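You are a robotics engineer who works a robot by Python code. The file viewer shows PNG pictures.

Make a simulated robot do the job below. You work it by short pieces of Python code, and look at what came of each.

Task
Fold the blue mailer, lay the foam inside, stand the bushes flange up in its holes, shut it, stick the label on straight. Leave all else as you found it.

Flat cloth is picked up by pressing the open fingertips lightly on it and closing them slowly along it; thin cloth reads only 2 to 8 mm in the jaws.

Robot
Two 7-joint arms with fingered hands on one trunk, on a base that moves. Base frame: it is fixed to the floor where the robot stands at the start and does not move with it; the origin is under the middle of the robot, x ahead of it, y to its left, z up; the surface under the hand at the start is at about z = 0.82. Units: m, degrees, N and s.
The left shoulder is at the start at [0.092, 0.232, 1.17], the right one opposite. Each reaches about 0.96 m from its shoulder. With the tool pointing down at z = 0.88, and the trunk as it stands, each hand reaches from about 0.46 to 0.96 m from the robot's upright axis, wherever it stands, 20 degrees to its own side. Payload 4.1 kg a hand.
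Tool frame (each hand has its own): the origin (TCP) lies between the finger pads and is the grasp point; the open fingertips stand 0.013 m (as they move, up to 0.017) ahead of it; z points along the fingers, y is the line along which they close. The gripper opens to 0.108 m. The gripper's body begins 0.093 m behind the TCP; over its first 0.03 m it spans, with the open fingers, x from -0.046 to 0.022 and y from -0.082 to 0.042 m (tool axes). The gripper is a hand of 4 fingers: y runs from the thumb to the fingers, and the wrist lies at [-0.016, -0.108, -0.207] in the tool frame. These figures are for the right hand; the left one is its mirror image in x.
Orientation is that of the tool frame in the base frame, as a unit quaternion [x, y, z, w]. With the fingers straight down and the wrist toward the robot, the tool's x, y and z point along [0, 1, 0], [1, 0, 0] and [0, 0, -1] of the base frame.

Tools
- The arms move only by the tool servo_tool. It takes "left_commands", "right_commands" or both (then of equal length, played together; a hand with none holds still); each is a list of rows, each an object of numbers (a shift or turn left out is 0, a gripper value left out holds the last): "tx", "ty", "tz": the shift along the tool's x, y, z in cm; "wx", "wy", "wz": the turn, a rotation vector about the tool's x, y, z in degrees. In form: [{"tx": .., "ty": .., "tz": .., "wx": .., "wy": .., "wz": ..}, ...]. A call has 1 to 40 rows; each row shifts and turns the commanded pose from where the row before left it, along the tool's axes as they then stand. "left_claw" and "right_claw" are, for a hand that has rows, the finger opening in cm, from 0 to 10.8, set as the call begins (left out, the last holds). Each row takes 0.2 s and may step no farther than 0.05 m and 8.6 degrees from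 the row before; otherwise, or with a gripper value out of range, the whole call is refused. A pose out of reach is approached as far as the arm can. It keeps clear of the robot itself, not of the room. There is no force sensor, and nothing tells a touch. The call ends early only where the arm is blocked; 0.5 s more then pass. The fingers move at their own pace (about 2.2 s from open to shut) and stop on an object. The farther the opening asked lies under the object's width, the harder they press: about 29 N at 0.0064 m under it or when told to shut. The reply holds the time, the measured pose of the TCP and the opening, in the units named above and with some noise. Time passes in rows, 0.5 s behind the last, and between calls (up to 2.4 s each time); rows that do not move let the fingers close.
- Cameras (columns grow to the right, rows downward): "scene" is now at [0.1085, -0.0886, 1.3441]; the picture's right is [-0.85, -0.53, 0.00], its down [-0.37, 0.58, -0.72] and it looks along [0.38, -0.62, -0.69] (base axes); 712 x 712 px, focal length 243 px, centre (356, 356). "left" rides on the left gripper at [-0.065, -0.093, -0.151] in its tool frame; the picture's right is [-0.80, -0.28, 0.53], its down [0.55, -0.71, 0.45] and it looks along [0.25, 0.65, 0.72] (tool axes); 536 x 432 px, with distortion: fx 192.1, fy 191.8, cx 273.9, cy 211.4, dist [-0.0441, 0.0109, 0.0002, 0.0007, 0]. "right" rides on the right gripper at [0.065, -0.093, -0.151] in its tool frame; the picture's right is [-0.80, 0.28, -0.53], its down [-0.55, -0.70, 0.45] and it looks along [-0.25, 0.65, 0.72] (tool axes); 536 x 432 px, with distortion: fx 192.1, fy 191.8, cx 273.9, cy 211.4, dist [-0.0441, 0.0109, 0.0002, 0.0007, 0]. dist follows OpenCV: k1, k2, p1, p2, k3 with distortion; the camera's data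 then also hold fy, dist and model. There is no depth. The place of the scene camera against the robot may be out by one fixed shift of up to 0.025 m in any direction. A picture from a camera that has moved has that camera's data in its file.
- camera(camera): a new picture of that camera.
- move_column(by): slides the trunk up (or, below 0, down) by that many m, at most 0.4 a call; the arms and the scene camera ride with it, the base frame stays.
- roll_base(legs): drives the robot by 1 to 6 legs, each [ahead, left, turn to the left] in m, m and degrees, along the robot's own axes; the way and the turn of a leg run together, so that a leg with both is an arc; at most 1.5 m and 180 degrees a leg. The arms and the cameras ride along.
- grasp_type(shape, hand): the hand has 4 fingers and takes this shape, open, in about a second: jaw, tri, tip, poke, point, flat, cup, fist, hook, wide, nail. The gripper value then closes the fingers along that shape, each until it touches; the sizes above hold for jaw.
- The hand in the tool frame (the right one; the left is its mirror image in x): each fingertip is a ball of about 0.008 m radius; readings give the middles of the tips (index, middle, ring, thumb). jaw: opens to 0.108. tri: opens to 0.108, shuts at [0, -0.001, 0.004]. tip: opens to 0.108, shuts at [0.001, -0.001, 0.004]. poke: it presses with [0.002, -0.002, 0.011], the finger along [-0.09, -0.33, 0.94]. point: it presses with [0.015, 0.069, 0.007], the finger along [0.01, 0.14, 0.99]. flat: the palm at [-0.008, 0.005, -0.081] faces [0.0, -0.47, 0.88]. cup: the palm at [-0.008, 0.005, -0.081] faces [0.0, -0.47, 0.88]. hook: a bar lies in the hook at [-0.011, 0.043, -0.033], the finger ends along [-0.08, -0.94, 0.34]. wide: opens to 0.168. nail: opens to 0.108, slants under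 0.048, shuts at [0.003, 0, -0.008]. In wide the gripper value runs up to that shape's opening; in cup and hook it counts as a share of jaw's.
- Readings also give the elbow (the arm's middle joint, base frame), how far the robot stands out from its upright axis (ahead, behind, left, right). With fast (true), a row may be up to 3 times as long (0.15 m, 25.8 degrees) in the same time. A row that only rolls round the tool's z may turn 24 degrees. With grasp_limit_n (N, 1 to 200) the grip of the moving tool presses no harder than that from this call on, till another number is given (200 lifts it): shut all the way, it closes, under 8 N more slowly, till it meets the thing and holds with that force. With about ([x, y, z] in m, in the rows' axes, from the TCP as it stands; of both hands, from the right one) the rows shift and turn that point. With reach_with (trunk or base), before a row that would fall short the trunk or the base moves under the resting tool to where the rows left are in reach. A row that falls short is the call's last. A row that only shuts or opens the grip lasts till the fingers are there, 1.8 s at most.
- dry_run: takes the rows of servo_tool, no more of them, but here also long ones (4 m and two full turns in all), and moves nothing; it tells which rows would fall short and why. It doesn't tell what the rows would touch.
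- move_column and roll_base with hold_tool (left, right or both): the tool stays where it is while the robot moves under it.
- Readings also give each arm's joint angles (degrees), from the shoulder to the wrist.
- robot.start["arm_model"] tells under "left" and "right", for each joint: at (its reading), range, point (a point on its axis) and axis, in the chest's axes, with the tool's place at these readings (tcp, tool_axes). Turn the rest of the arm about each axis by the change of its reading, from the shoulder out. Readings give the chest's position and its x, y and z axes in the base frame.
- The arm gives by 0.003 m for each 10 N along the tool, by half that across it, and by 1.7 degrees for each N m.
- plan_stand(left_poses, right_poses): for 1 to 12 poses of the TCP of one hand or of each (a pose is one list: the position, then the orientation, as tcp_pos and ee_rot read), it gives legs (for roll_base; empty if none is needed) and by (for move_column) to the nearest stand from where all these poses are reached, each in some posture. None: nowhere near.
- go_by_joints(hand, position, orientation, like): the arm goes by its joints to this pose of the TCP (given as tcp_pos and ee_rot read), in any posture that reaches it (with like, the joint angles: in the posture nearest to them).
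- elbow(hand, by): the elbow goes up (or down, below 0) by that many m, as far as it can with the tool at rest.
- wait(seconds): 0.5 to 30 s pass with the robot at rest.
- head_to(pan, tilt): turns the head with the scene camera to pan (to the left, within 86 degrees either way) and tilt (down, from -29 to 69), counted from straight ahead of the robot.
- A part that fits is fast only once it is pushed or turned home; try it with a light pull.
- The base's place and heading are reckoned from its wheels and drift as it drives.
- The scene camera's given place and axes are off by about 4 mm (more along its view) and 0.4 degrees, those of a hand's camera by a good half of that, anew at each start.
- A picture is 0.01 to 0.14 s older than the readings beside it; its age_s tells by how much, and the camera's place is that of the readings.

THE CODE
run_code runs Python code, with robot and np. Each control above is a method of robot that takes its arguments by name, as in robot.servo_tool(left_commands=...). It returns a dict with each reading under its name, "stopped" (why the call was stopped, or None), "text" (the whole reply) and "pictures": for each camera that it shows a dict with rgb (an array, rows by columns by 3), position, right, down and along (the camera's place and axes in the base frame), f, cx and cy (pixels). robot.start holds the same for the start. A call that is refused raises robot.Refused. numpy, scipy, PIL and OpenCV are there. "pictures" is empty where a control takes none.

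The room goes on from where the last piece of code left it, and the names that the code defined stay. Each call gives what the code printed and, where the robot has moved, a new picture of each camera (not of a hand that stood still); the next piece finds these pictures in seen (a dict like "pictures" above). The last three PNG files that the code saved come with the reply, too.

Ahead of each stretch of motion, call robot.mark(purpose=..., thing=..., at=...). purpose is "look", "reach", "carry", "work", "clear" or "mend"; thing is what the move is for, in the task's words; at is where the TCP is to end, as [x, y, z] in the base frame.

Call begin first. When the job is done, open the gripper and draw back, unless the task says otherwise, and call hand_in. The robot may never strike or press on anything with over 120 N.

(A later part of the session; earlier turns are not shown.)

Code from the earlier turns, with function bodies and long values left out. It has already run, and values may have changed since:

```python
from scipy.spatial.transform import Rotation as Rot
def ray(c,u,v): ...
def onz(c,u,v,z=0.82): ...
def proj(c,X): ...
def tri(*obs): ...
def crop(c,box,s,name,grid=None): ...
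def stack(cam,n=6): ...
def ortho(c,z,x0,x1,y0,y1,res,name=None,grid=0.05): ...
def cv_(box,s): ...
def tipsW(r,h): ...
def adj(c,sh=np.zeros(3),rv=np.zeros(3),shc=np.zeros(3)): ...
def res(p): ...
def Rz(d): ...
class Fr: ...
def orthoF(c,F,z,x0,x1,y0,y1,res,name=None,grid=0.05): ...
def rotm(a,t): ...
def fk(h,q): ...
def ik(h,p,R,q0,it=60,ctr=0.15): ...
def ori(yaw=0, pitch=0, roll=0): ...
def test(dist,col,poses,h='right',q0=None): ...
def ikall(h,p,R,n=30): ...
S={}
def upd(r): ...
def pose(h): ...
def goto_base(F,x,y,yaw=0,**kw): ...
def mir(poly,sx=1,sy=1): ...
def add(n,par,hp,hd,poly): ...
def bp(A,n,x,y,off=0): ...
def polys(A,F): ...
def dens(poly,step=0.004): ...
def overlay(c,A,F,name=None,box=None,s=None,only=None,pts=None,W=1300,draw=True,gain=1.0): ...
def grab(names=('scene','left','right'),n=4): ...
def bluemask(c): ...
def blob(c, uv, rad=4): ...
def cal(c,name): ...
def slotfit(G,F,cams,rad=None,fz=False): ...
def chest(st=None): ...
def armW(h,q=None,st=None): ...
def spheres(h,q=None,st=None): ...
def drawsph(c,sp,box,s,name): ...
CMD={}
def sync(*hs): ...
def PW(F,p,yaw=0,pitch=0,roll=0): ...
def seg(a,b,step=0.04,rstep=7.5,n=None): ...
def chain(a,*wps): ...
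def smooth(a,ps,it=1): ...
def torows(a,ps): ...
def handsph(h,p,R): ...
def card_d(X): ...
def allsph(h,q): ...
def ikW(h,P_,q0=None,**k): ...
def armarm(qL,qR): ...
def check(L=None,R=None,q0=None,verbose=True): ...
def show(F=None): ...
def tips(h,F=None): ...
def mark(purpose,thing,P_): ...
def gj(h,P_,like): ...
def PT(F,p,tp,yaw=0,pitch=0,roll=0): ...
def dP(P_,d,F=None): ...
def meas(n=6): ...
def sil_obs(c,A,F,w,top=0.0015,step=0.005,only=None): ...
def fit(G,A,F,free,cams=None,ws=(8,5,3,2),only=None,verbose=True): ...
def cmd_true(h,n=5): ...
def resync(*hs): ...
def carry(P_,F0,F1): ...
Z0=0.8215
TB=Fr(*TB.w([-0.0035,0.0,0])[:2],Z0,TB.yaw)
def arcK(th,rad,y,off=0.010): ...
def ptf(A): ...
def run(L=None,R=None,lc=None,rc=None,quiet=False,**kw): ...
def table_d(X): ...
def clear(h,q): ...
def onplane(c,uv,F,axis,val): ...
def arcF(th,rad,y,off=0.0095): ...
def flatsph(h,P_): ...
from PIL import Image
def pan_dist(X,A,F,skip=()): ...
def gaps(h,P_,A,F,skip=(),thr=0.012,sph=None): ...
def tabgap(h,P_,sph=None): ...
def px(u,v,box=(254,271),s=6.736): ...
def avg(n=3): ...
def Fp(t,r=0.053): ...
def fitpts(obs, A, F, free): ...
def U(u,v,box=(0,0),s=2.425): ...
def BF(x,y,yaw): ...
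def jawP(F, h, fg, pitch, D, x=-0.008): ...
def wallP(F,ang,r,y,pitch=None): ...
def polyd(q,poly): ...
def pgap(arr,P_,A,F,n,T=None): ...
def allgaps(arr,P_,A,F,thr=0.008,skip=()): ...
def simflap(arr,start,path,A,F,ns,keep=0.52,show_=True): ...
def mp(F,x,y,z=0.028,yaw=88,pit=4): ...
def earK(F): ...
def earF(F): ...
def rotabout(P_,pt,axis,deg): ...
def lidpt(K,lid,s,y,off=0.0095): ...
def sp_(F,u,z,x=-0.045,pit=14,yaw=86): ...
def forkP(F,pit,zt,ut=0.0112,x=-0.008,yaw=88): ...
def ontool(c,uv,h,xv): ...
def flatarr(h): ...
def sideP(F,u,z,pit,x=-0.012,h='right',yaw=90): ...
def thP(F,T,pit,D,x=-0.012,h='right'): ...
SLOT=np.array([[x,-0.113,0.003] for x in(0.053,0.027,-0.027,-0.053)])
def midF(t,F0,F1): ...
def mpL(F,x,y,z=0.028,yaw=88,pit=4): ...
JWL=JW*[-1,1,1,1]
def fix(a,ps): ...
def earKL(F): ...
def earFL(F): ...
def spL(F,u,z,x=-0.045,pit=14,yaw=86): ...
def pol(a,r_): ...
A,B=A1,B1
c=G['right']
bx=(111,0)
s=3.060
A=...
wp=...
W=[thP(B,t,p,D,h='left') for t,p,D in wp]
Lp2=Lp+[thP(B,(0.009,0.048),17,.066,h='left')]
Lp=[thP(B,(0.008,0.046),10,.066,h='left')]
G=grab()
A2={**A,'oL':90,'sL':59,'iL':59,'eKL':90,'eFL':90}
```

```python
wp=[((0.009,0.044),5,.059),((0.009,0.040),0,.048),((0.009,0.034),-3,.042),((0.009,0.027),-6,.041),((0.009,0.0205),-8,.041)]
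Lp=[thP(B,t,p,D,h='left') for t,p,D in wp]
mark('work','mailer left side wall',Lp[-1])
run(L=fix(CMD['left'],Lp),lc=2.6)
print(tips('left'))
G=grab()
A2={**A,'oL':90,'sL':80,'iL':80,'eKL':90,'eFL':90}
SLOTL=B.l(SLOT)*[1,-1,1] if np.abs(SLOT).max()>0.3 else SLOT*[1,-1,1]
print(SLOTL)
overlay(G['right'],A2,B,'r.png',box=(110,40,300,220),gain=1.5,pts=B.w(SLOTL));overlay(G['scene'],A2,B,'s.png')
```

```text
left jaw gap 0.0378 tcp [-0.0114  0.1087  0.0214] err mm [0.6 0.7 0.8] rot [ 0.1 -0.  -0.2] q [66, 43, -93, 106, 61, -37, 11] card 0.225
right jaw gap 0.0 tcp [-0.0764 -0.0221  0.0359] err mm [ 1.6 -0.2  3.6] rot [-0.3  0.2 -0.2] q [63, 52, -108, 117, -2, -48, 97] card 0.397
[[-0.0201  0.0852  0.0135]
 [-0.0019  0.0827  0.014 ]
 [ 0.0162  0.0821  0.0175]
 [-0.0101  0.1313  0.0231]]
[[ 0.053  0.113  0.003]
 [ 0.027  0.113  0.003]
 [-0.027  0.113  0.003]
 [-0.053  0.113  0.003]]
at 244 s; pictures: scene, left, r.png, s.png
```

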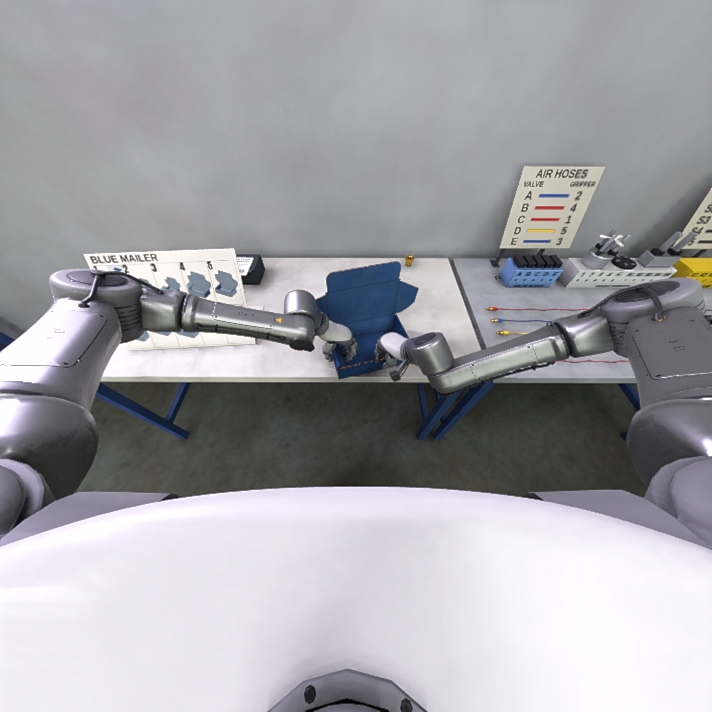

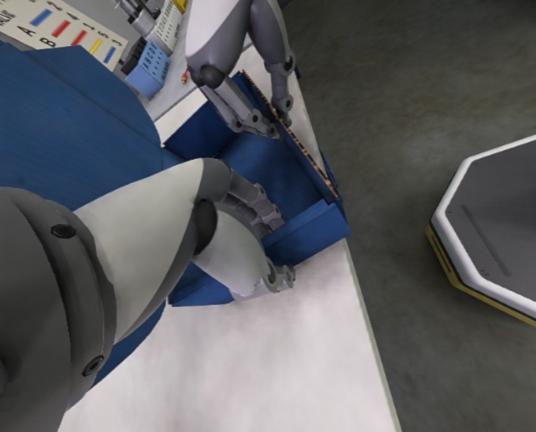

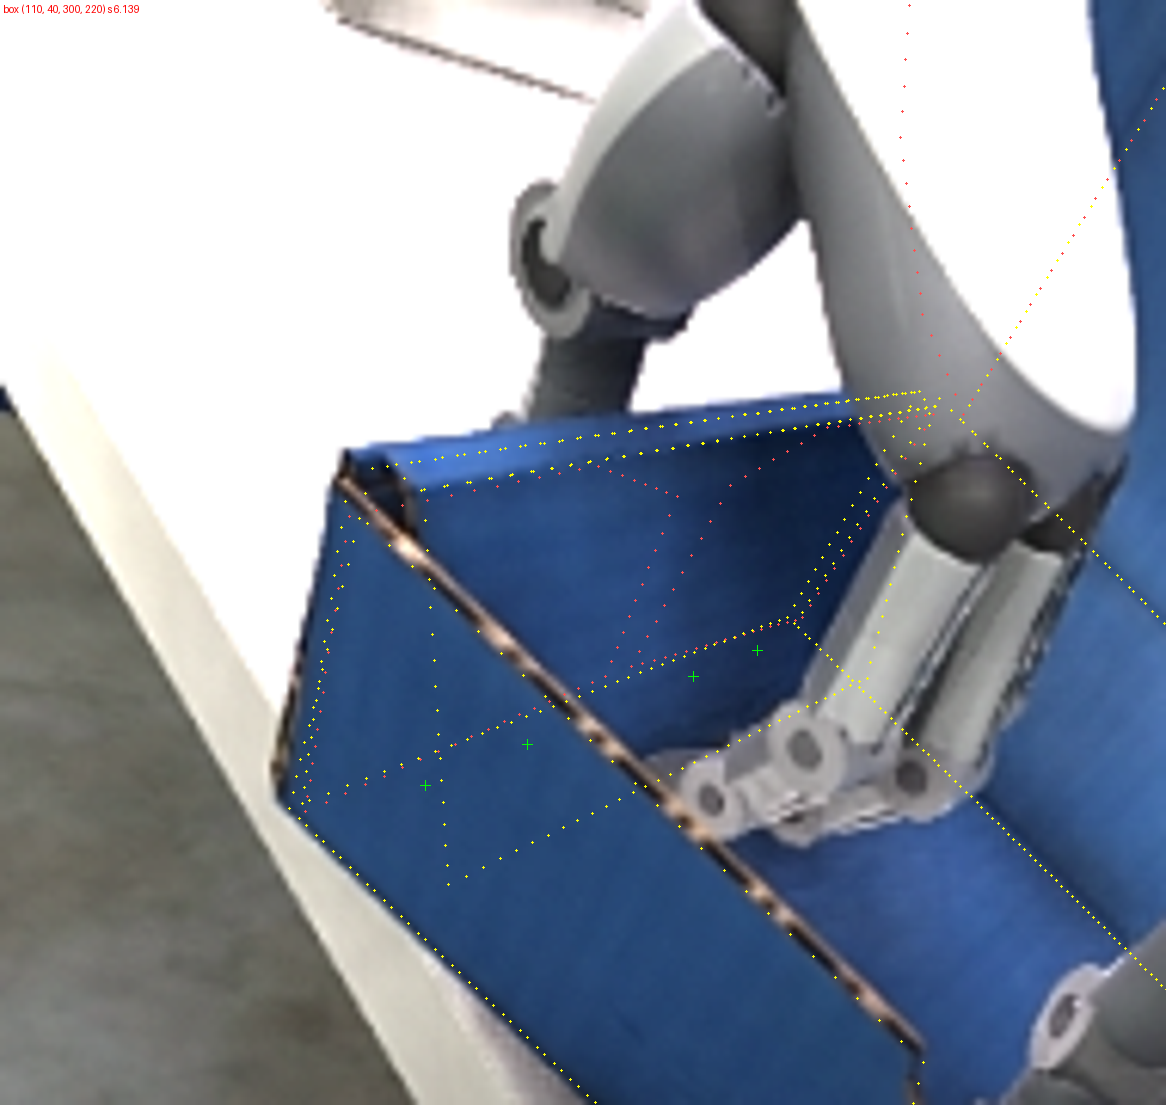

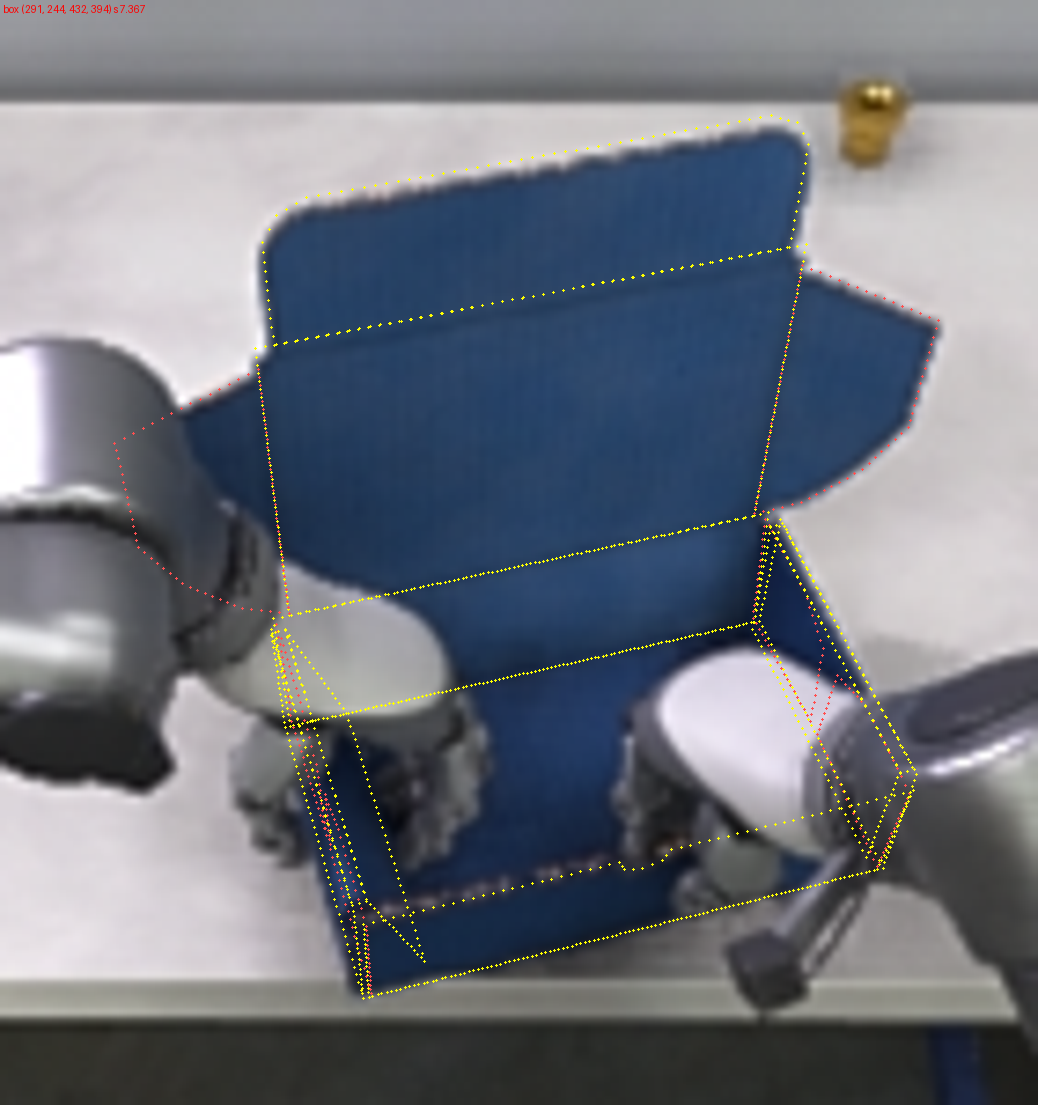

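```python
wp=[((0.009,0.0195),-8,.034),((0.009,0.0185),-8,.027)]
Lp=[thP(B,t,p,D,h='left') for t,p,D in wp];Lp+=[Lp[-1]]*2
mark('work','mailer left side wall',Lp[-1])
run(L=Lp,lc=0)
print(tips('left'))
G=grab()
A2={**A,'oL':90,'sL':90,'iL':90,'eKL':90,'eFL':90}
overlay(G['right'],A2,B,'r.png',box=(110,40,300,220),gain=1.5,pts=B.w(SLOTL));overlay(G['scene'],A2,B,'s.png')
```

```text
left jaw gap 0.0264 tcp [-0.0127  0.1152  0.0199] err mm [-0.7  0.3  0.3] rot [ 0.  -0.  -0.2] q [65, 44, -94, 106, 61, -37, 11] card 0.221
right jaw gap 0.0 tcp [-0.077  -0.022   0.0358] err mm [ 1.  -0.1  3.5] rot [-0.3  0.2 -0.2] q [63, 52, -108, 117, -2, -47, 97] card 0.397
[[-0.0205  0.0967  0.0128]
 [-0.0026  0.0964  0.0132]
 [ 0.0151  0.0939  0.017 ]
 [-0.0127  0.1314  0.0212]]
at 246 s; pictures: scene, left, r.png, s.png
```

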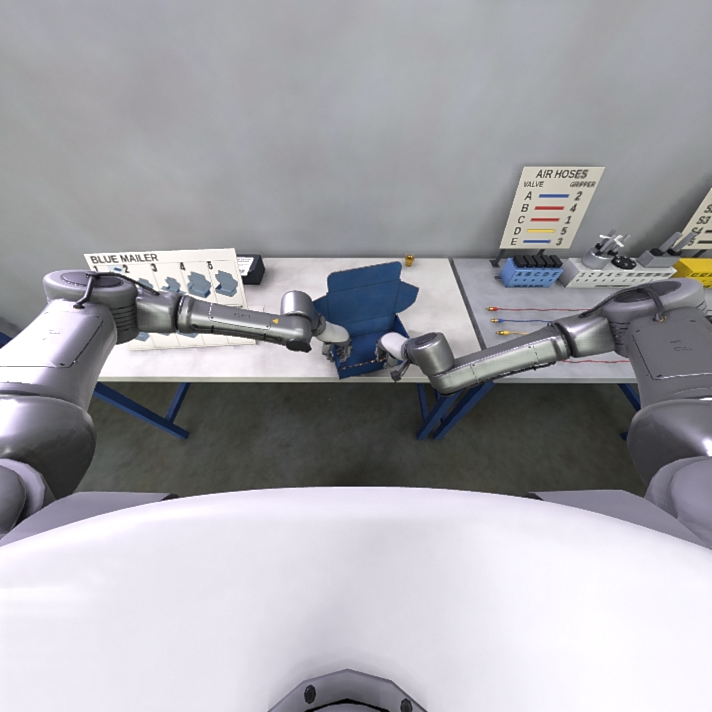

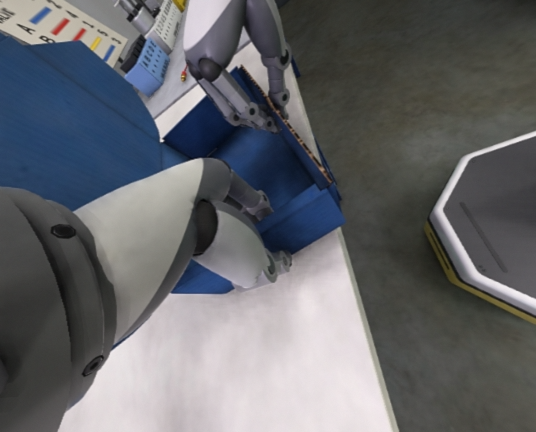

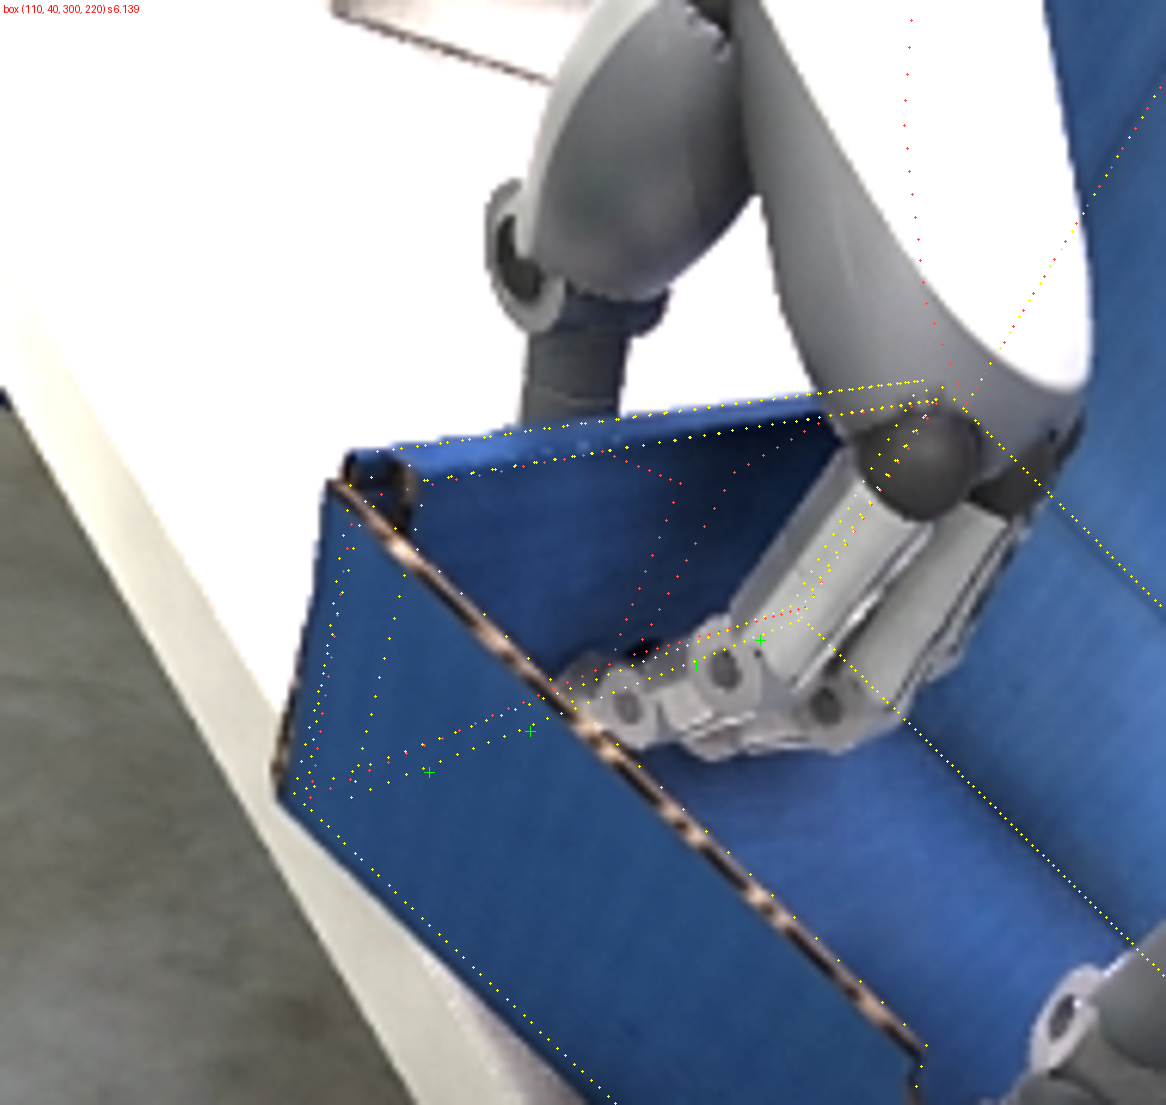

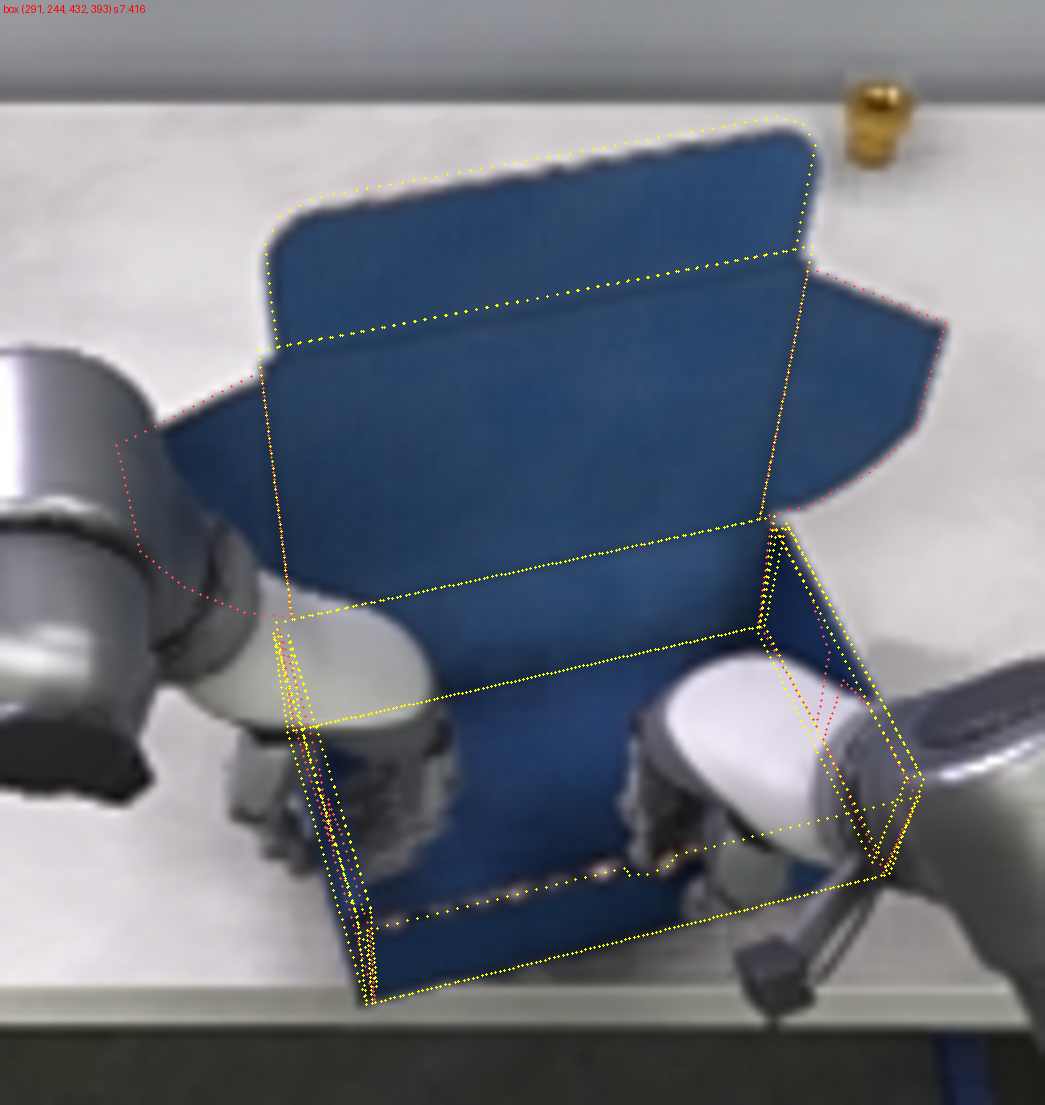

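```python
r=upd(robot.camera(camera='right'))
print(r['text'][:1500])
show();print(tips('left'))
G=grab(n=6)
overlay(G['right'],A2,B,'r.png',box=(150,90,270,190),gain=2.2,pts=B.w(SLOTL),draw=False);overlay(G['left'],A2,B,'l.png',box=(150,140,360,320),gain=1.8)
```

```text
taken
left jaw gap 0.0264 tcp [-0.0127  0.1152  0.0199] err mm [-0.7  0.3  0.3] rot [ 0.  -0.  -0.2] q [65, 44, -94, 106, 61, -37, 11] card 0.221
right jaw gap 0.0 tcp [-0.077  -0.022   0.0358] err mm [ 1.  -0.1  3.5] rot [-0.3  0.2 -0.2] q [63, 52, -108, 117, -2, -47, 97] card 0.397
[[-0.0205  0.0967  0.0128]
 [-0.0026  0.0964  0.0132]
 [ 0.0151  0.0939  0.017 ]
 [-0.0127  0.1314  0.0212]]
at 246 s; pictures: r.png, l.png
```

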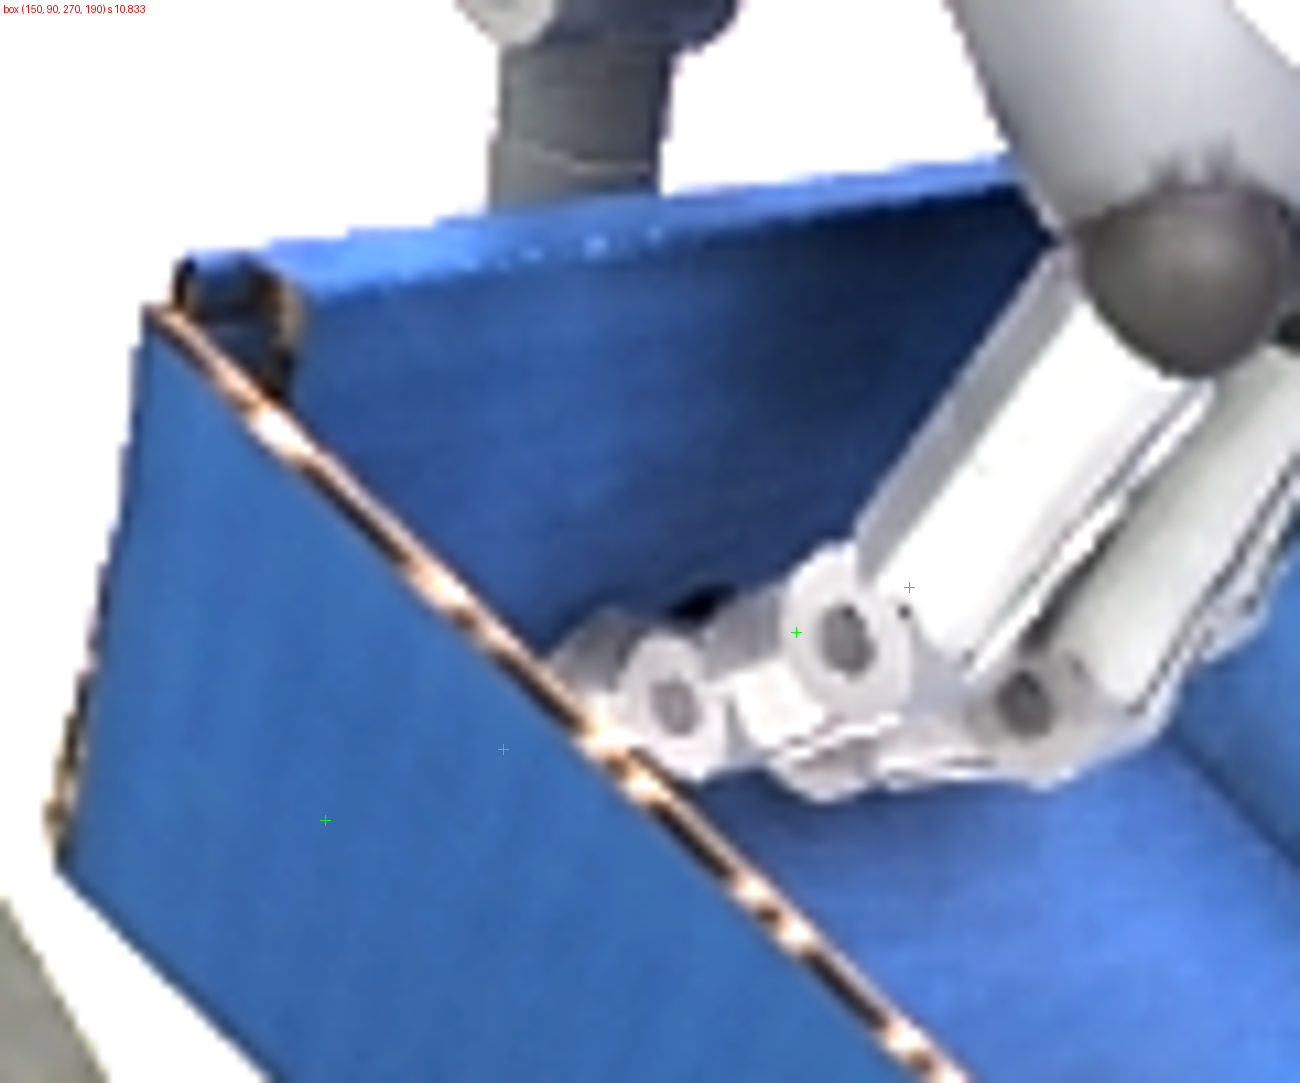

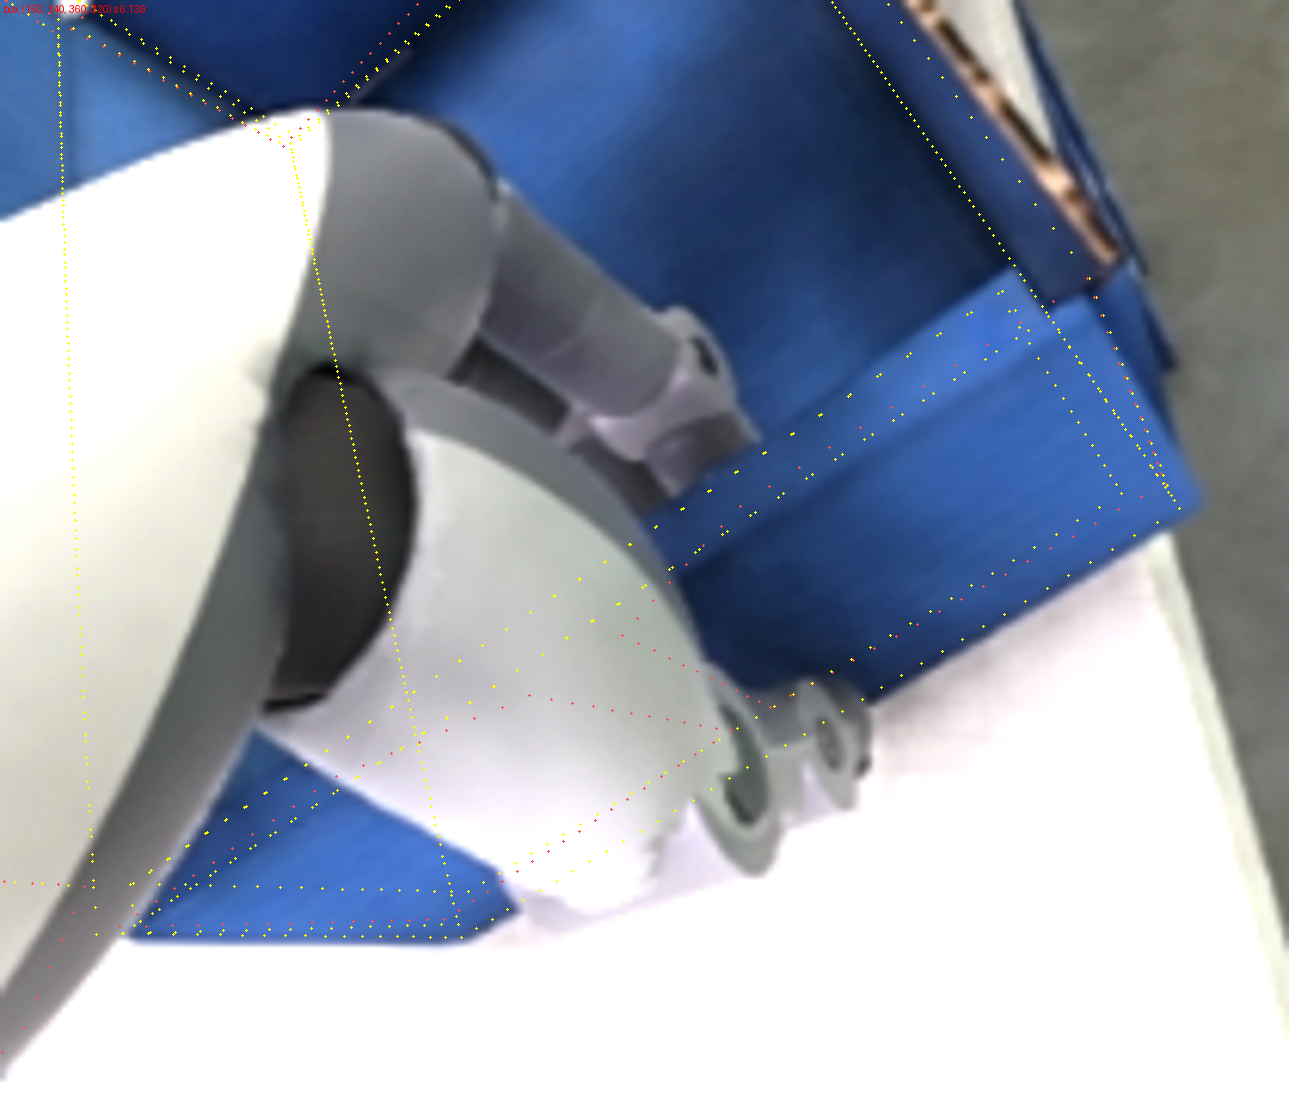

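```python
upd(robot.wait(seconds=0.5));show();print(tips('left'))
```

```text
left jaw gap 0.0117 tcp [-0.0111  0.1166  0.0206] err mm [0.9 1.6 1. ] rot [ 0.3  0.1 -0.2] q [65, 44, -94, 106, 61, -37, 11] card 0.220
right jaw gap 0.0 tcp [-0.0767 -0.0227  0.0355] err mm [ 1.3 -0.8  3.2] rot [-0.3  0.2  0.2] q [63, 52, -108, 117, -2, -47, 97] card 0.399
[[-0.0184  0.107   0.0161]
 [-0.0014  0.1057  0.0161]
 [ 0.0161  0.1048  0.0199]
 [-0.0124  0.1266  0.0209]]
at 246 s; pictures: scene, left
```

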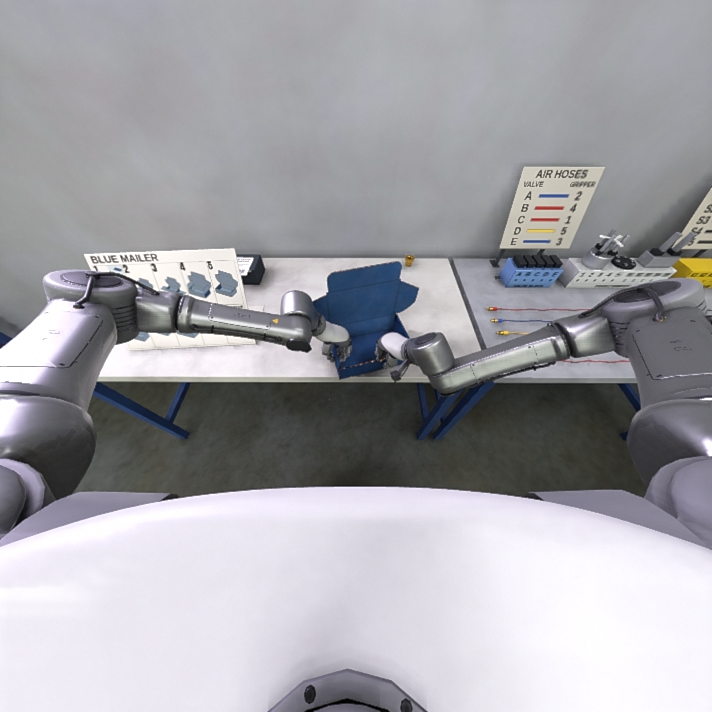

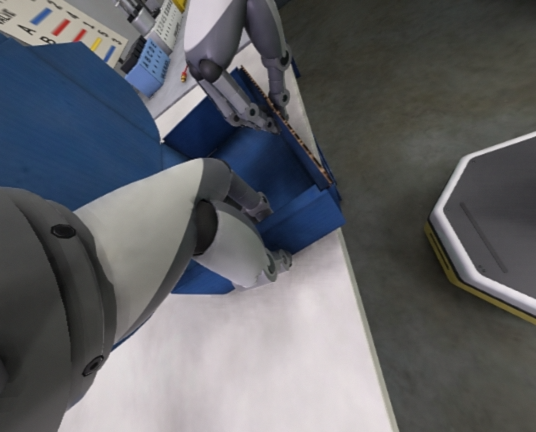

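```python
import contextlib
@contextlib.contextmanager
def stand(x,y,yaw=0,dz=0):
    # pretend the base stands at TB (x,y,yaw)
    cp,cR=chest();bx,by,bh=S['robot x, y, heading'];old=dict(S)
    t=TB.w([x,y,0]);Rr=Rz(TB.yaw+yaw-bh);tr=lambda p:Rr@(np.array(p)-[bx,by,0])+[t[0],t[1],dz]
    S['chest position']=tr(cp);S['chest axes']=(Rr@cR).T
    for h in('left','right'):
        p,R=pose(h);S[h+'_tcp_pos']=tr(p);S[h+'_ee_rot']=Rot.from_matrix(Rr@R).as_quat()
    S['robot x, y, heading']=[t[0],t[1],TB.yaw+yaw]
    try: yield
    finally: S.clear();S.update(old)
def Ry(a): return Rot.from_euler('y',a,degrees=True).as_matrix()
HX,HZ=0.0763+0.0696*np.cos(np.radians(87)),0.0711
def lidP(F,e,s,y,n):
    e=np.radians(e);return np.array([HX-s*np.cos(e)+n*np.sin(e),y,HZ+s*np.sin(e)+n*np.cos(e)])
def embP(F,h,e,s,yy,n,pit,hr,D=0.07):
    # thumb tip at lid coords (s,|y|=yy,n); hand rolled by hr about box y
    sy=-1 if h=='right' else 1
    R=F.R@Ry(hr)@ori(-sy*90,pit);return F.w(lidP(F,e,s,sy*yy,n))-R@np.array([0,-D/2,0.003]),R
def tuckP(F,e,T,pit,r=0.04,y=0):
    p=lidP(F,e,0.153+r*np.cos(np.radians(T)),y,-r*np.sin(np.radians(T)));return PT(F,p,[0,0,0.003],0,pit)
def rep(h,ps,q0=None):
    q=q0 if q0 is not None else S[h+'_joint angles'];o=[]
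    for p in ps:
        q,e,mg,_=ikW(h,p,q);o.append((e,mg,*clear(h,q)))
    o=np.array(o);return 'err %.3f mg %.0f card %.3f wall %.3f tab %.3f'%(o[:,0].max(),*o[:,1:].min(0)),q.round()
for bx,by,byaw in [(-0.16,-0.066,16),(-0.15,-0.09,8),(-0.16,-0.10,0),(-0.16,-0.05,0)]:
    F=BF(bx,by,byaw)
    for sx,sy_,syaw in [(-0.797,-0.023,0),(-0.72,by-0.16*byaw/16,byaw)]:
      with stand(sx,sy_,syaw):
        print((bx,by,byaw),(sx,sy_,syaw))
        for hr in(50,80):
          for h in('left','right'):
            print('  ',hr,h,*rep(h,[embP(F,h,90,0.07,0.155,0.011,50,hr),embP(F,h,90,0.07,0.119,-0.04,50,hr),embP(F,h,30,0.115,0.119,-0.03,45,30)]))
        print('   tuck',*rep('right',[tuckP(F,90,T,T*0.75,y=-0.02) for T in(0,40,80,125)]))
```

```text
(-0.16, -0.066, 16) (-0.797, -0.023, 0)
   50 left err 0.000 mg 42 card -0.009 wall 0.362 tab 0.125 [ 20.  21. -13.  97.  96. -62. -32.]
   50 right err 0.303 mg 1 card 0.447 wall 0.345 tab 0.089 [  68.   25. -146.   24.   54.  107.   72.]
   80 left err 0.000 mg 38 card -0.037 wall 0.344 tab 0.085 [ 20.  20. -12.  97.  96. -63. -32.]
   80 right err 0.324 mg 1 card 0.444 wall 0.356 tab 0.086 [  64.   21. -146.   13.   56.  110.   78.]
   tuck err 0.000 mg 24 card 0.363 wall 0.369 tab 0.006 [  39.   31.  -71.   71. -100.  -75.  148.]
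(-0.16, -0.066, 16) (-0.72, -0.226, 16)
   50 left err 0.000 mg 18 card -0.009 wall 0.362 tab 0.125 [ 25.  27. -12.  88. 111. -79. -42.]
   50 right err 0.001 mg 3 card 0.434 wall 0.220 tab 0.074 [ 47.  50. -79.  75.  -4.  58.  85.]
   80 left err 0.250 mg 1 card -0.011 wall 0.320 tab 0.097 [  88.   -1.  146.   66.  -56. -114. -116.]
   80 right err 0.094 mg 1 card 0.432 wall 0.236 tab 0.040 [ 47.  50. -80.  76.  -3.  57.  84.]
   tuck err 0.000 mg 19 card 0.363 wall 0.369 tab -0.011 [  29.   21.  -64.   77. -103.  -79.  124.]
(-0.15, -0.09, 8) (-0.797, -0.023, 0)
   50 left err 0.003 mg 20 card -0.042 wall 0.325 tab 0.125 [ 29.  19. -13.  85. 101. -70. -38.]
   50 right err 0.259 mg 1 card 0.476 wall 0.358 tab 0.076 [ 58.  36. -95.  31.   6.  93.  83.]
   80 left err 1.278 mg 1 card -0.042 wall 0.328 tab 0.100 [ 158.  -18.  -30.   20.  -57.  108. -163.]
   80 right err 0.283 mg 1 card 0.474 wall 0.353 tab 0.069 [ 50.  25. -30.  16. -56. 104.  93.]
   tuck err 0.000 mg 28 card 0.372 wall 0.360 tab 0.001 [  36.   30.  -67.   71. -100.  -75.  142.]
(-0.15, -0.09, 8) (-0.72, -0.16999999999999998, 8)
   50 left err 0.000 mg 21 card -0.040 wall 0.323 tab 0.125 [ 24.  27. -12.  89. 112. -79. -42.]
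   50 right err 0.000 mg 18 card 0.475 wall 0.256 tab 0.074 [ 45.  51. -78.  77.  -5.  57.  86.]
   80 left err 1.959 mg 1 card -0.034 wall 0.321 tab 0.095 [ 104.  -22.   55.  114.  -64.  114. -120.]
   80 right err 0.086 mg 1 card 0.474 wall 0.263 tab 0.041 [ 47.  51. -80.  77.  -3.  56.  84.]
   tuck err 0.000 mg 18 card 0.373 wall 0.360 tab -0.011 [  28.   21.  -64.   78. -103.  -79.  123.]
(-0.16, -0.1, 0) (-0.797, -0.023, 0)
   50 left err 1.441 mg 1 card -0.013 wall 0.340 tab 0.127 [ 169.  -10.  -61.    3.   -5.  114. -117.]
   50 right err 0.170 mg 1 card 0.496 wall 0.353 tab 0.078 [ 55.  49. -92.  57.   8.  74.  80.]
   80 left err 2.280 mg 1 card -0.015 wall 0.342 tab 0.096 [ 169.   85.    4.    3.   69.  -26. -171.]
   80 right err 0.203 mg 1 card 0.493 wall 0.350 tab 0.064 [ 55.  49. -92.  57.   8.  74.  80.]
   tuck err 0.000 mg 25 card 0.368 wall 0.373 tab -0.005 [  32.   28.  -62.   74. -100.  -77.  134.]
(-0.16, -0.1, 0) (-0.72, -0.1, 0)
   50 left err 0.000 mg 24 card 0.009 wall 0.307 tab 0.125 [ 22.  28. -12.  93. 111. -78. -41.]
   50 right err 0.000 mg 31 card 0.496 wall 0.307 tab 0.073 [ 43.  52. -76.  80.  -7.  55.  86.]
   80 left err 2.056 mg 1 card 0.024 wall 0.292 tab 0.088 [ -20.  146.   76.    3.  163. -114. -171.]
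   80 right err 0.734 mg 1 card 0.181 wall 0.288 tab -0.030 [ 26.  35. -34.  71. -49.  71. 111.]
   tuck err 0.000 mg 15 card 0.368 wall 0.373 tab -0.012 [  26.   21.  -64.   81. -104.  -79.  122.]
(-0.16, -0.05, 0) (-0.797, -0.023, 0)
   50 left err 0.882 mg 2 card -0.048 wall 0.344 tab 0.126 [  38.   11.   50.  119.  -45.   79. -170.]
   50 right err 0.774 mg 1 card 0.185 wall 0.343 tab -0.034 [ 50. -22. -84.   3.  -6. 114. 111.]
   80 left err 2.298 mg 1 card -0.050 wall 0.346 tab 0.096 [ 169.   82.   26.    3.   90.  -19. -171.]
   80 right err 0.181 mg 1 card 0.447 wall 0.340 tab 0.059 [ 57.  47. -94.  61.  10.  68.  79.]
   tuck err 0.000 mg 28 card 0.322 wall 0.373 tab -0.007 [  33.   22.  -63.   70. -100.  -78.  131.]
(-0.16, -0.05, 0) (-0.72, -0.05, 0)
   50 left err 0.000 mg 24 card -0.031 wall 0.307 tab 0.125 [ 22.  28. -12.  93. 111. -78. -41.]
   50 right err 0.000 mg 31 card 0.447 wall 0.307 tab 0.073 [ 43.  52. -76.  80.  -7.  55.  86.]
   80 left err 2.056 mg 1 card -0.026 wall 0.292 tab 0.088 [ -20.  146.   76.    3.  163. -114. -171.]
   80 right err 0.734 mg 1 card 0.149 wall 0.288 tab -0.030 [ 26.  35. -34.  71. -49.  71. 111.]
   tuck err 0.000 mg 15 card 0.322 wall 0.373 tab -0.012 [  26.   21.  -64.   81. -104.  -79.  122.]
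at 246 s; pictures: none, as the robot has not moved
```

```python
def embP(F,h,e,s,yy,n,yaw=45,pit=0,hr=None,D=0.07):
    sy=-1 if h=='right' else 1;hr=(e-90) if hr is None else hr
    R=F.R@Ry(hr)@ori(-sy*yaw,pit);return F.w(lidP(F,e,s,sy*yy,n))-R@np.array([0,-D/2,0.003]),R
def best(h,ps,seeds=None):
    out=[]
    for q0 in seeds or [[60,50,-100,110,10,-40,90 if h=='right' else -90],[60,50,-90,110,55,-20,5],[40,70,-90,90,0,-50,0]]:
        q=np.array(q0,float);o=[]
        for p in ps:
            q,e,mg,_=ikW(h,p,q);o.append((e,mg,*clear(h,q)))
        o=np.array(o);out.append((o[:,0].max()>0.002,-min(o[:,2].min(),0.05)-o[:,1].min()/1000,'err %.3f mg %.0f card %.3f wall %.3f tab %.3f'%(o[:,0].max(),*o[:,1:].min(0)),q.round()))
    out.sort(key=lambda t:t[:2]);return out[0][2:]
for bx,by,byaw in [(-0.13,-0.066,16),(-0.13,-0.07,5),(-0.13,-0.02,5)]:
    F=BF(bx,by,byaw)
    for sx,sy_,syaw in [(-0.75,by-0.01*byaw,byaw),(-0.75,by+0.05,0)]:
      with stand(sx,sy_,syaw):
        print((bx,by,byaw),(sx,sy_,syaw))
        for h in('left','right'):
            print('  emb',h,*best(h,[embP(F,h,90,0.09,0.157,0.011),embP(F,h,90,0.09,0.119,-0.04),embP(F,h,30,0.115,0.119,-0.03,hr=-30)]))
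            print('   tuck',*best(h,[tuckP(F,90+T/6,T,T*0.55,y=0) for T in(0,40,80,125)]))
print()
for st in [(-0.66,0.65,0),(-0.64,0.55,0),(-0.64,0.45,15),(-0.66,0.75,0)]:
  for dz in(0,0.12):
    with stand(*st,dz=dz):
        print(st,dz)
        print('  foam L',*best('left',[PW(TB,[-0.012,0.878,0.025],-16-30)]))
        for nm,xy in(('A',(0.265,0.638)),('B',(0.147,0.701)),('C',(0.276,0.775))):
            for h in('left','right'):
                print('  ',nm,h,*best(h,[PW(TB,[*xy,0.04],30 if h=='right' else -30)]))
```

```text
0.067 [ 38.  15. -61.  77. -71. -64. 107.]
  emb right err 0.000 mg 28 card 0.396 wall 0.285 tab 0.161 [ 34.  49. -64. 116.  -3. -44.  43.]
   tuck err 0.000 mg 33 card 0.343 wall 0.344 tab 0.068 [ 36.  20. -59.  81. -71. -62. 107.]
(-0.13, -0.066, 16) (-0.75, -0.016, 0)
  emb left err 0.000 mg 26 card 0.172 wall 0.347 tab 0.170 [ 33.  31. -69. 118. -16. -76.  50.]
   tuck err 0.000 mg 14 card 0.227 wall 0.352 tab 0.064 [ 37.   5. -59.  71. -73. -79.  98.]
  emb right err 0.000 mg 33 card 0.395 wall 0.285 tab 0.162 [ 55.  64. -90. 103. -40. -11.  92.]
   tuck err 0.000 mg 29 card 0.343 wall 0.345 tab 0.073 [ 29.  27. -51.  87. -83. -39. 118.]
(-0.13, -0.07, 5) (-0.75, -0.12000000000000001, 5)
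  emb left err 0.000 mg 26 card 0.167 wall 0.321 tab 0.170 [ 34.  47. -66. 118.  -6. -49.  45.]
   tuck err 0.000 mg 28 card 0.265 wall 0.345 tab 0.066 [ 35.  17. -60.  81. -72. -64. 105.]
  emb right err 0.000 mg 26 card 0.421 wall 0.301 tab 0.162 [ 38.  51. -71. 118.  -8. -46.  52.]
   tuck err 0.000 mg 30 card 0.334 wall 0.343 tab 0.067 [ 35.  19. -60.  83. -72. -63. 105.]
(-0.13, -0.07, 5) (-0.75, -0.020000000000000004, 0)
  emb left err 0.000 mg 26 card 0.167 wall 0.321 tab 0.170 [ 33.  36. -65. 118. -10. -61.  43.]
   tuck err 0.000 mg 23 card 0.227 wall 0.345 tab 0.065 [ 38.  10. -62.  75. -71. -71. 102.]
  emb right err 0.000 mg 26 card 0.421 wall 0.301 tab 0.170 [ 30.  55. -61. 118.   1. -35.  37.]
   tuck err 0.000 mg 29 card 0.334 wall 0.343 tab 0.068 [ 31.  25. -56.  87. -74. -55. 109.]
(-0.13, -0.02, 5) (-0.75, -0.07, 5)
  emb left err 0.000 mg 26 card 0.124 wall 0.321 tab 0.170 [ 34.  47. -66. 118.  -6. -49.  45.]
   tuck err 0.000 mg 28 card 0.247 wall 0.345 tab 0.066 [ 35.  17. -60.  81. -72. -64. 105.]
  emb right err 0.000 mg 26 card 0.371 wall 0.301 tab 0.162 [ 38.  51. -71. 118.  -8. -46.  52.]
   tuck err 0.000 mg 30 card 0.290 wall 0.343 tab 0.067 [ 35.  19. -60.  83. -72. -63. 105.]
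(-0.13, -0.02, 5) (-0.75, 0.030000000000000002, 0)
  emb left err 0.000 mg 26 card 0.124 wall 0.321 tab 0.170 [ 33.  36. -65. 118. -10. -61.  43.]
   tuck err 0.000 mg 23 card 0.221 wall 0.345 tab 0.065 [ 38.  10. -62.  75. -71. -71. 102.]
  emb right err 0.000 mg 26 card 0.371 wall 0.301 tab 0.170 [ 30.  55. -61. 118.   1. -35.  37.]
   tuck err 0.000 mg 29 card 0.289 wall 0.343 tab 0.068 [ 31.  25. -56.  87. -74. -55. 109.]

(-0.66, 0.65, 0) 0
  foam L err 0.000 mg 44 card 0.139 wall 0.308 tab 0.073 [ 35.  50. -51. 100.  57. -48.   2.]
   A left err 0.130 mg 23 card -0.039 wall 0.124 tab 0.044 [ 71.   4. -86.  25.  90. -32.   4.]
   A right err 0.125 mg 24 card -0.044 wall 0.119 tab 0.046 [ 71.   7. -83.  26.  90. -33.   1.]
   B left err 0.000 mg 46 card -0.013 wall 0.145 tab 0.088 [ 62.  23. -70.  60.  52. -42.  27.]
   B right err 0.000 mg 36 card -0.036 wall 0.145 tab 0.089 [ 71.  13. -86.  50.  59. -35.  37.]
   C left err 0.114 mg 25 card 0.038 wall 0.103 tab 0.053 [ 68.  14. -74.  27.  90. -36. -11.]
   C right err 0.198 mg 25 card -0.023 wall 0.160 tab 0.040 [ 73.   2. -94.  33.  86. -28.  22.]
(-0.66, 0.65, 0) 0.12
  foam L err 0.000 mg 62 card 0.137 wall 0.308 tab 0.073 [ 30.  40. -51.  82.  56. -39. -10.]
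   A left err 0.156 mg 17 card -0.026 wall 0.157 tab 0.098 [ 65.  -1. -92.  19.  97. -18.  -1.]
   A right err 0.537 mg 3 card 0.062 wall 0.108 tab 0.281 [  83.    4. -144.   29.   74.   32.  113.]
   B left err 0.001 mg 19 card -0.019 wall 0.146 tab 0.089 [ 63.   4. -85.  21.  86. -23.  -1.]
   B right err 0.042 mg 23 card -0.024 wall 0.176 tab 0.082 [  67.   -0. -109.   27.   88.  -17.   26.]
   C left err 0.131 mg 18 card 0.027 wall 0.122 tab 0.113 [ 63.   9. -78.  20.  94. -21. -16.]
   C right err 0.238 mg 15 card -0.026 wall 0.205 tab 0.066 [ 64.  -7. -96.  17.  97. -20.   6.]
(-0.64, 0.55, 0) 0
  foam L err 0.000 mg 45 card 0.138 wall 0.308 tab 0.073 [ 34.  63. -54.  99.  71. -39.  -8.]
   A left err 0.073 mg 30 card -0.015 wall 0.082 tab 0.066 [ 70.  15. -80.  32.  89. -33.  -2.]
   A right err 0.151 mg 26 card -0.040 wall 0.128 tab 0.038 [ 73.   3. -94.  30.  89. -30.  16.]
   B left err 0.000 mg 59 card -0.016 wall 0.145 tab 0.088 [ 57.  36. -70.  72.  55. -40.  25.]
   B right err 0.000 mg 21 card -0.037 wall 0.145 tab 0.089 [ 74.  -2. -86.  34.  62. -36.  36.]
   C left err 0.078 mg 30 card 0.036 wall 0.076 tab 0.069 [ 65.  23. -66.  32.  89. -38. -19.]
   C right err 0.264 mg 18 card -0.029 wall 0.182 tab 0.010 [  73.   -5. -100.   30.   89.  -31.   28.]
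(-0.64, 0.55, 0) 0.12
  foam L err 0.000 mg 61 card 0.129 wall 0.308 tab 0.073 [ 30.  51. -56.  83.  73. -32. -21.]
   A left err 0.109 mg 28 card -0.005 wall 0.116 tab 0.103 [ 62.  11. -85.  30.  83. -19.   4.]
   A right err 0.155 mg 22 card -0.031 wall 0.155 tab 0.097 [  67.   -1. -107.   27.   85.  -14.   27.]
   B left err 0.000 mg 47 card -0.031 wall 0.145 tab 0.088 [ 53.  24. -71.  49.  60. -28.  12.]
   B right err 0.062 mg 15 card -0.035 wall 0.190 tab 0.085 [  70.   -8. -125.   27.   86.  -15.   46.]
   C left err 0.123 mg 31 card 0.022 wall 0.113 tab 0.101 [ 57.  20. -66.  33.  83. -25. -17.]
   C right err 0.221 mg 10 card -0.040 wall 0.192 tab 0.100 [  68.  -13. -117.   18.   97.  -15.   28.]
(-0.64, 0.45, 15) 0
  foam L err 0.000 mg 68 card 0.122 wall 0.309 tab 0.073 [ 54.  49. -67.  76.  96. -42. -36.]
   A left err 0.169 mg 28 card -0.024 wall 0.156 tab 0.042 [ 69.   5. -74.  30.  89. -37. -15.]
   A right err 0.101 mg 26 card -0.021 wall 0.088 tab 0.052 [ 73.  10. -99.  28.  90. -29.  26.]
   B left err 0.000 mg 40 card -0.022 wall 0.146 tab 0.088 [ 68.  17. -71.  44.  81. -39.  -9.]
   B right err 0.000 mg 32 card -0.030 wall 0.145 tab 0.089 [ 70.   9. -84.  44.  50. -41.  53.]
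   C left err 0.180 mg 25 card -0.027 wall 0.157 tab 0.046 [ 67.  11. -63.  27.  90. -42. -30.]
   C right err 0.154 mg 27 card -0.036 wall 0.126 tab 0.085 [  78.    4. -112.   31.   81.  -22.   52.]
(-0.64, 0.45, 15) 0.12
  foam L err 0.000 mg 51 card 0.120 wall 0.309 tab 0.073 [ 47.  34. -56.  53.  95. -44. -55.]
   A left err 0.188 mg 17 card -0.012 wall 0.177 tab 0.100 [ 64.  -3. -73.  19.  95. -24. -28.]
   A right err 0.114 mg 24 card -0.026 wall 0.113 tab 0.118 [  69.    6. -122.   26.   81.  -11.   52.]
   B left err 0.055 mg 21 card -0.021 wall 0.190 tab 0.078 [ 61.   5. -70.  23.  90. -31. -30.]
   B right err 0.045 mg 15 card -0.026 wall 0.172 tab 0.084 [  67.   -6. -127.   17.   97.  -19.   45.]
   C left err 0.268 mg 13 card -0.024 wall 0.211 tab 0.065 [ 60.   2. -56.  15.  97. -36. -47.]
   C right err 0.211 mg 22 card -0.031 wall 0.169 tab 0.092 [  69.   -1. -125.   26.   85.  -13.   56.]
(-0.66, 0.75, 0) 0
  foam L err 0.000 mg 45 card 0.139 wall 0.308 tab 0.073 [ 36.  38. -50.  99.  45. -55.  10.]
   A left err 0.199 mg 23 card -0.012 wall 0.162 tab 0.022 [ 72.  -0. -94.  27.  90. -31.  16.]
   A right err 0.484 mg 1 card 0.031 wall 0.061 tab 0.227 [  82.   10. -146.   17.   63.   40.  123.]
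   B left err 0.000 mg 33 card -0.010 wall 0.145 tab 0.088 [ 66.  10. -71.  47.  51. -42.  29.]
   B right err 0.000 mg 49 card -0.038 wall 0.145 tab 0.089 [ 69.  26. -87.  62.  60. -33.  37.]
   C left err 0.147 mg 29 card 0.058 wall 0.123 tab 0.044 [ 70.  10. -84.  31.  89. -32.   4.]
   C right err 0.141 mg 22 card -0.042 wall 0.125 tab 0.042 [ 71.   4. -87.  24.  90. -32.   4.]
(-0.66, 0.75, 0) 0.12
  foam L err 0.000 mg 60 card 0.139 wall 0.308 tab 0.073 [ 41.  37. -72.  82.  43. -32.  18.]
   A left err 0.184 mg 20 card -0.026 wall 0.180 tab 0.099 [  68.   -3. -111.   27.   84.  -14.   32.]
   A right err 0.538 mg 1 card 0.048 wall 0.085 tab 0.258 [  73.    5. -146.   12.   69.   38.  117.]
   B left err 0.043 mg 23 card -0.015 wall 0.177 tab 0.081 [  67.   -0. -110.   27.   87.  -17.   27.]
   B right err 0.000 mg 19 card -0.021 wall 0.145 tab 0.089 [ 62.   5. -80.  21.  82. -25.  -2.]
   C left err 0.148 mg 26 card 0.031 wall 0.131 tab 0.125 [ 66.   6. -96.  28.  81. -14.  17.]
   C right err 0.663 mg 1 card 0.059 wall 0.114 tab 0.277 [  80.   -2. -146.   19.   75.   32.  136.]
at 246 s; pictures: none, as the robot has not moved
```

```python
G=grab()
im=orthoF(G['scene'],TB,-Z0,-0.9,0.5,-0.9,1.4,0.002,None,grid=0.1);Image.fromarray(np.clip(np.array(im)*1.8,0,255).astype(np.uint8)).save('floor.png')
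crop(G['left'],(300,0,536,432),2.6,'l.png',grid=20)
crop(G['right'],(0,0,536,432),2.2,'r.png',grid=20)
print(robot.start['stands out'])
```

```text
[0.78, 0.289, 0.351, 0.575]
at 246 s; pictures: floor.png, l.png, r.png
```

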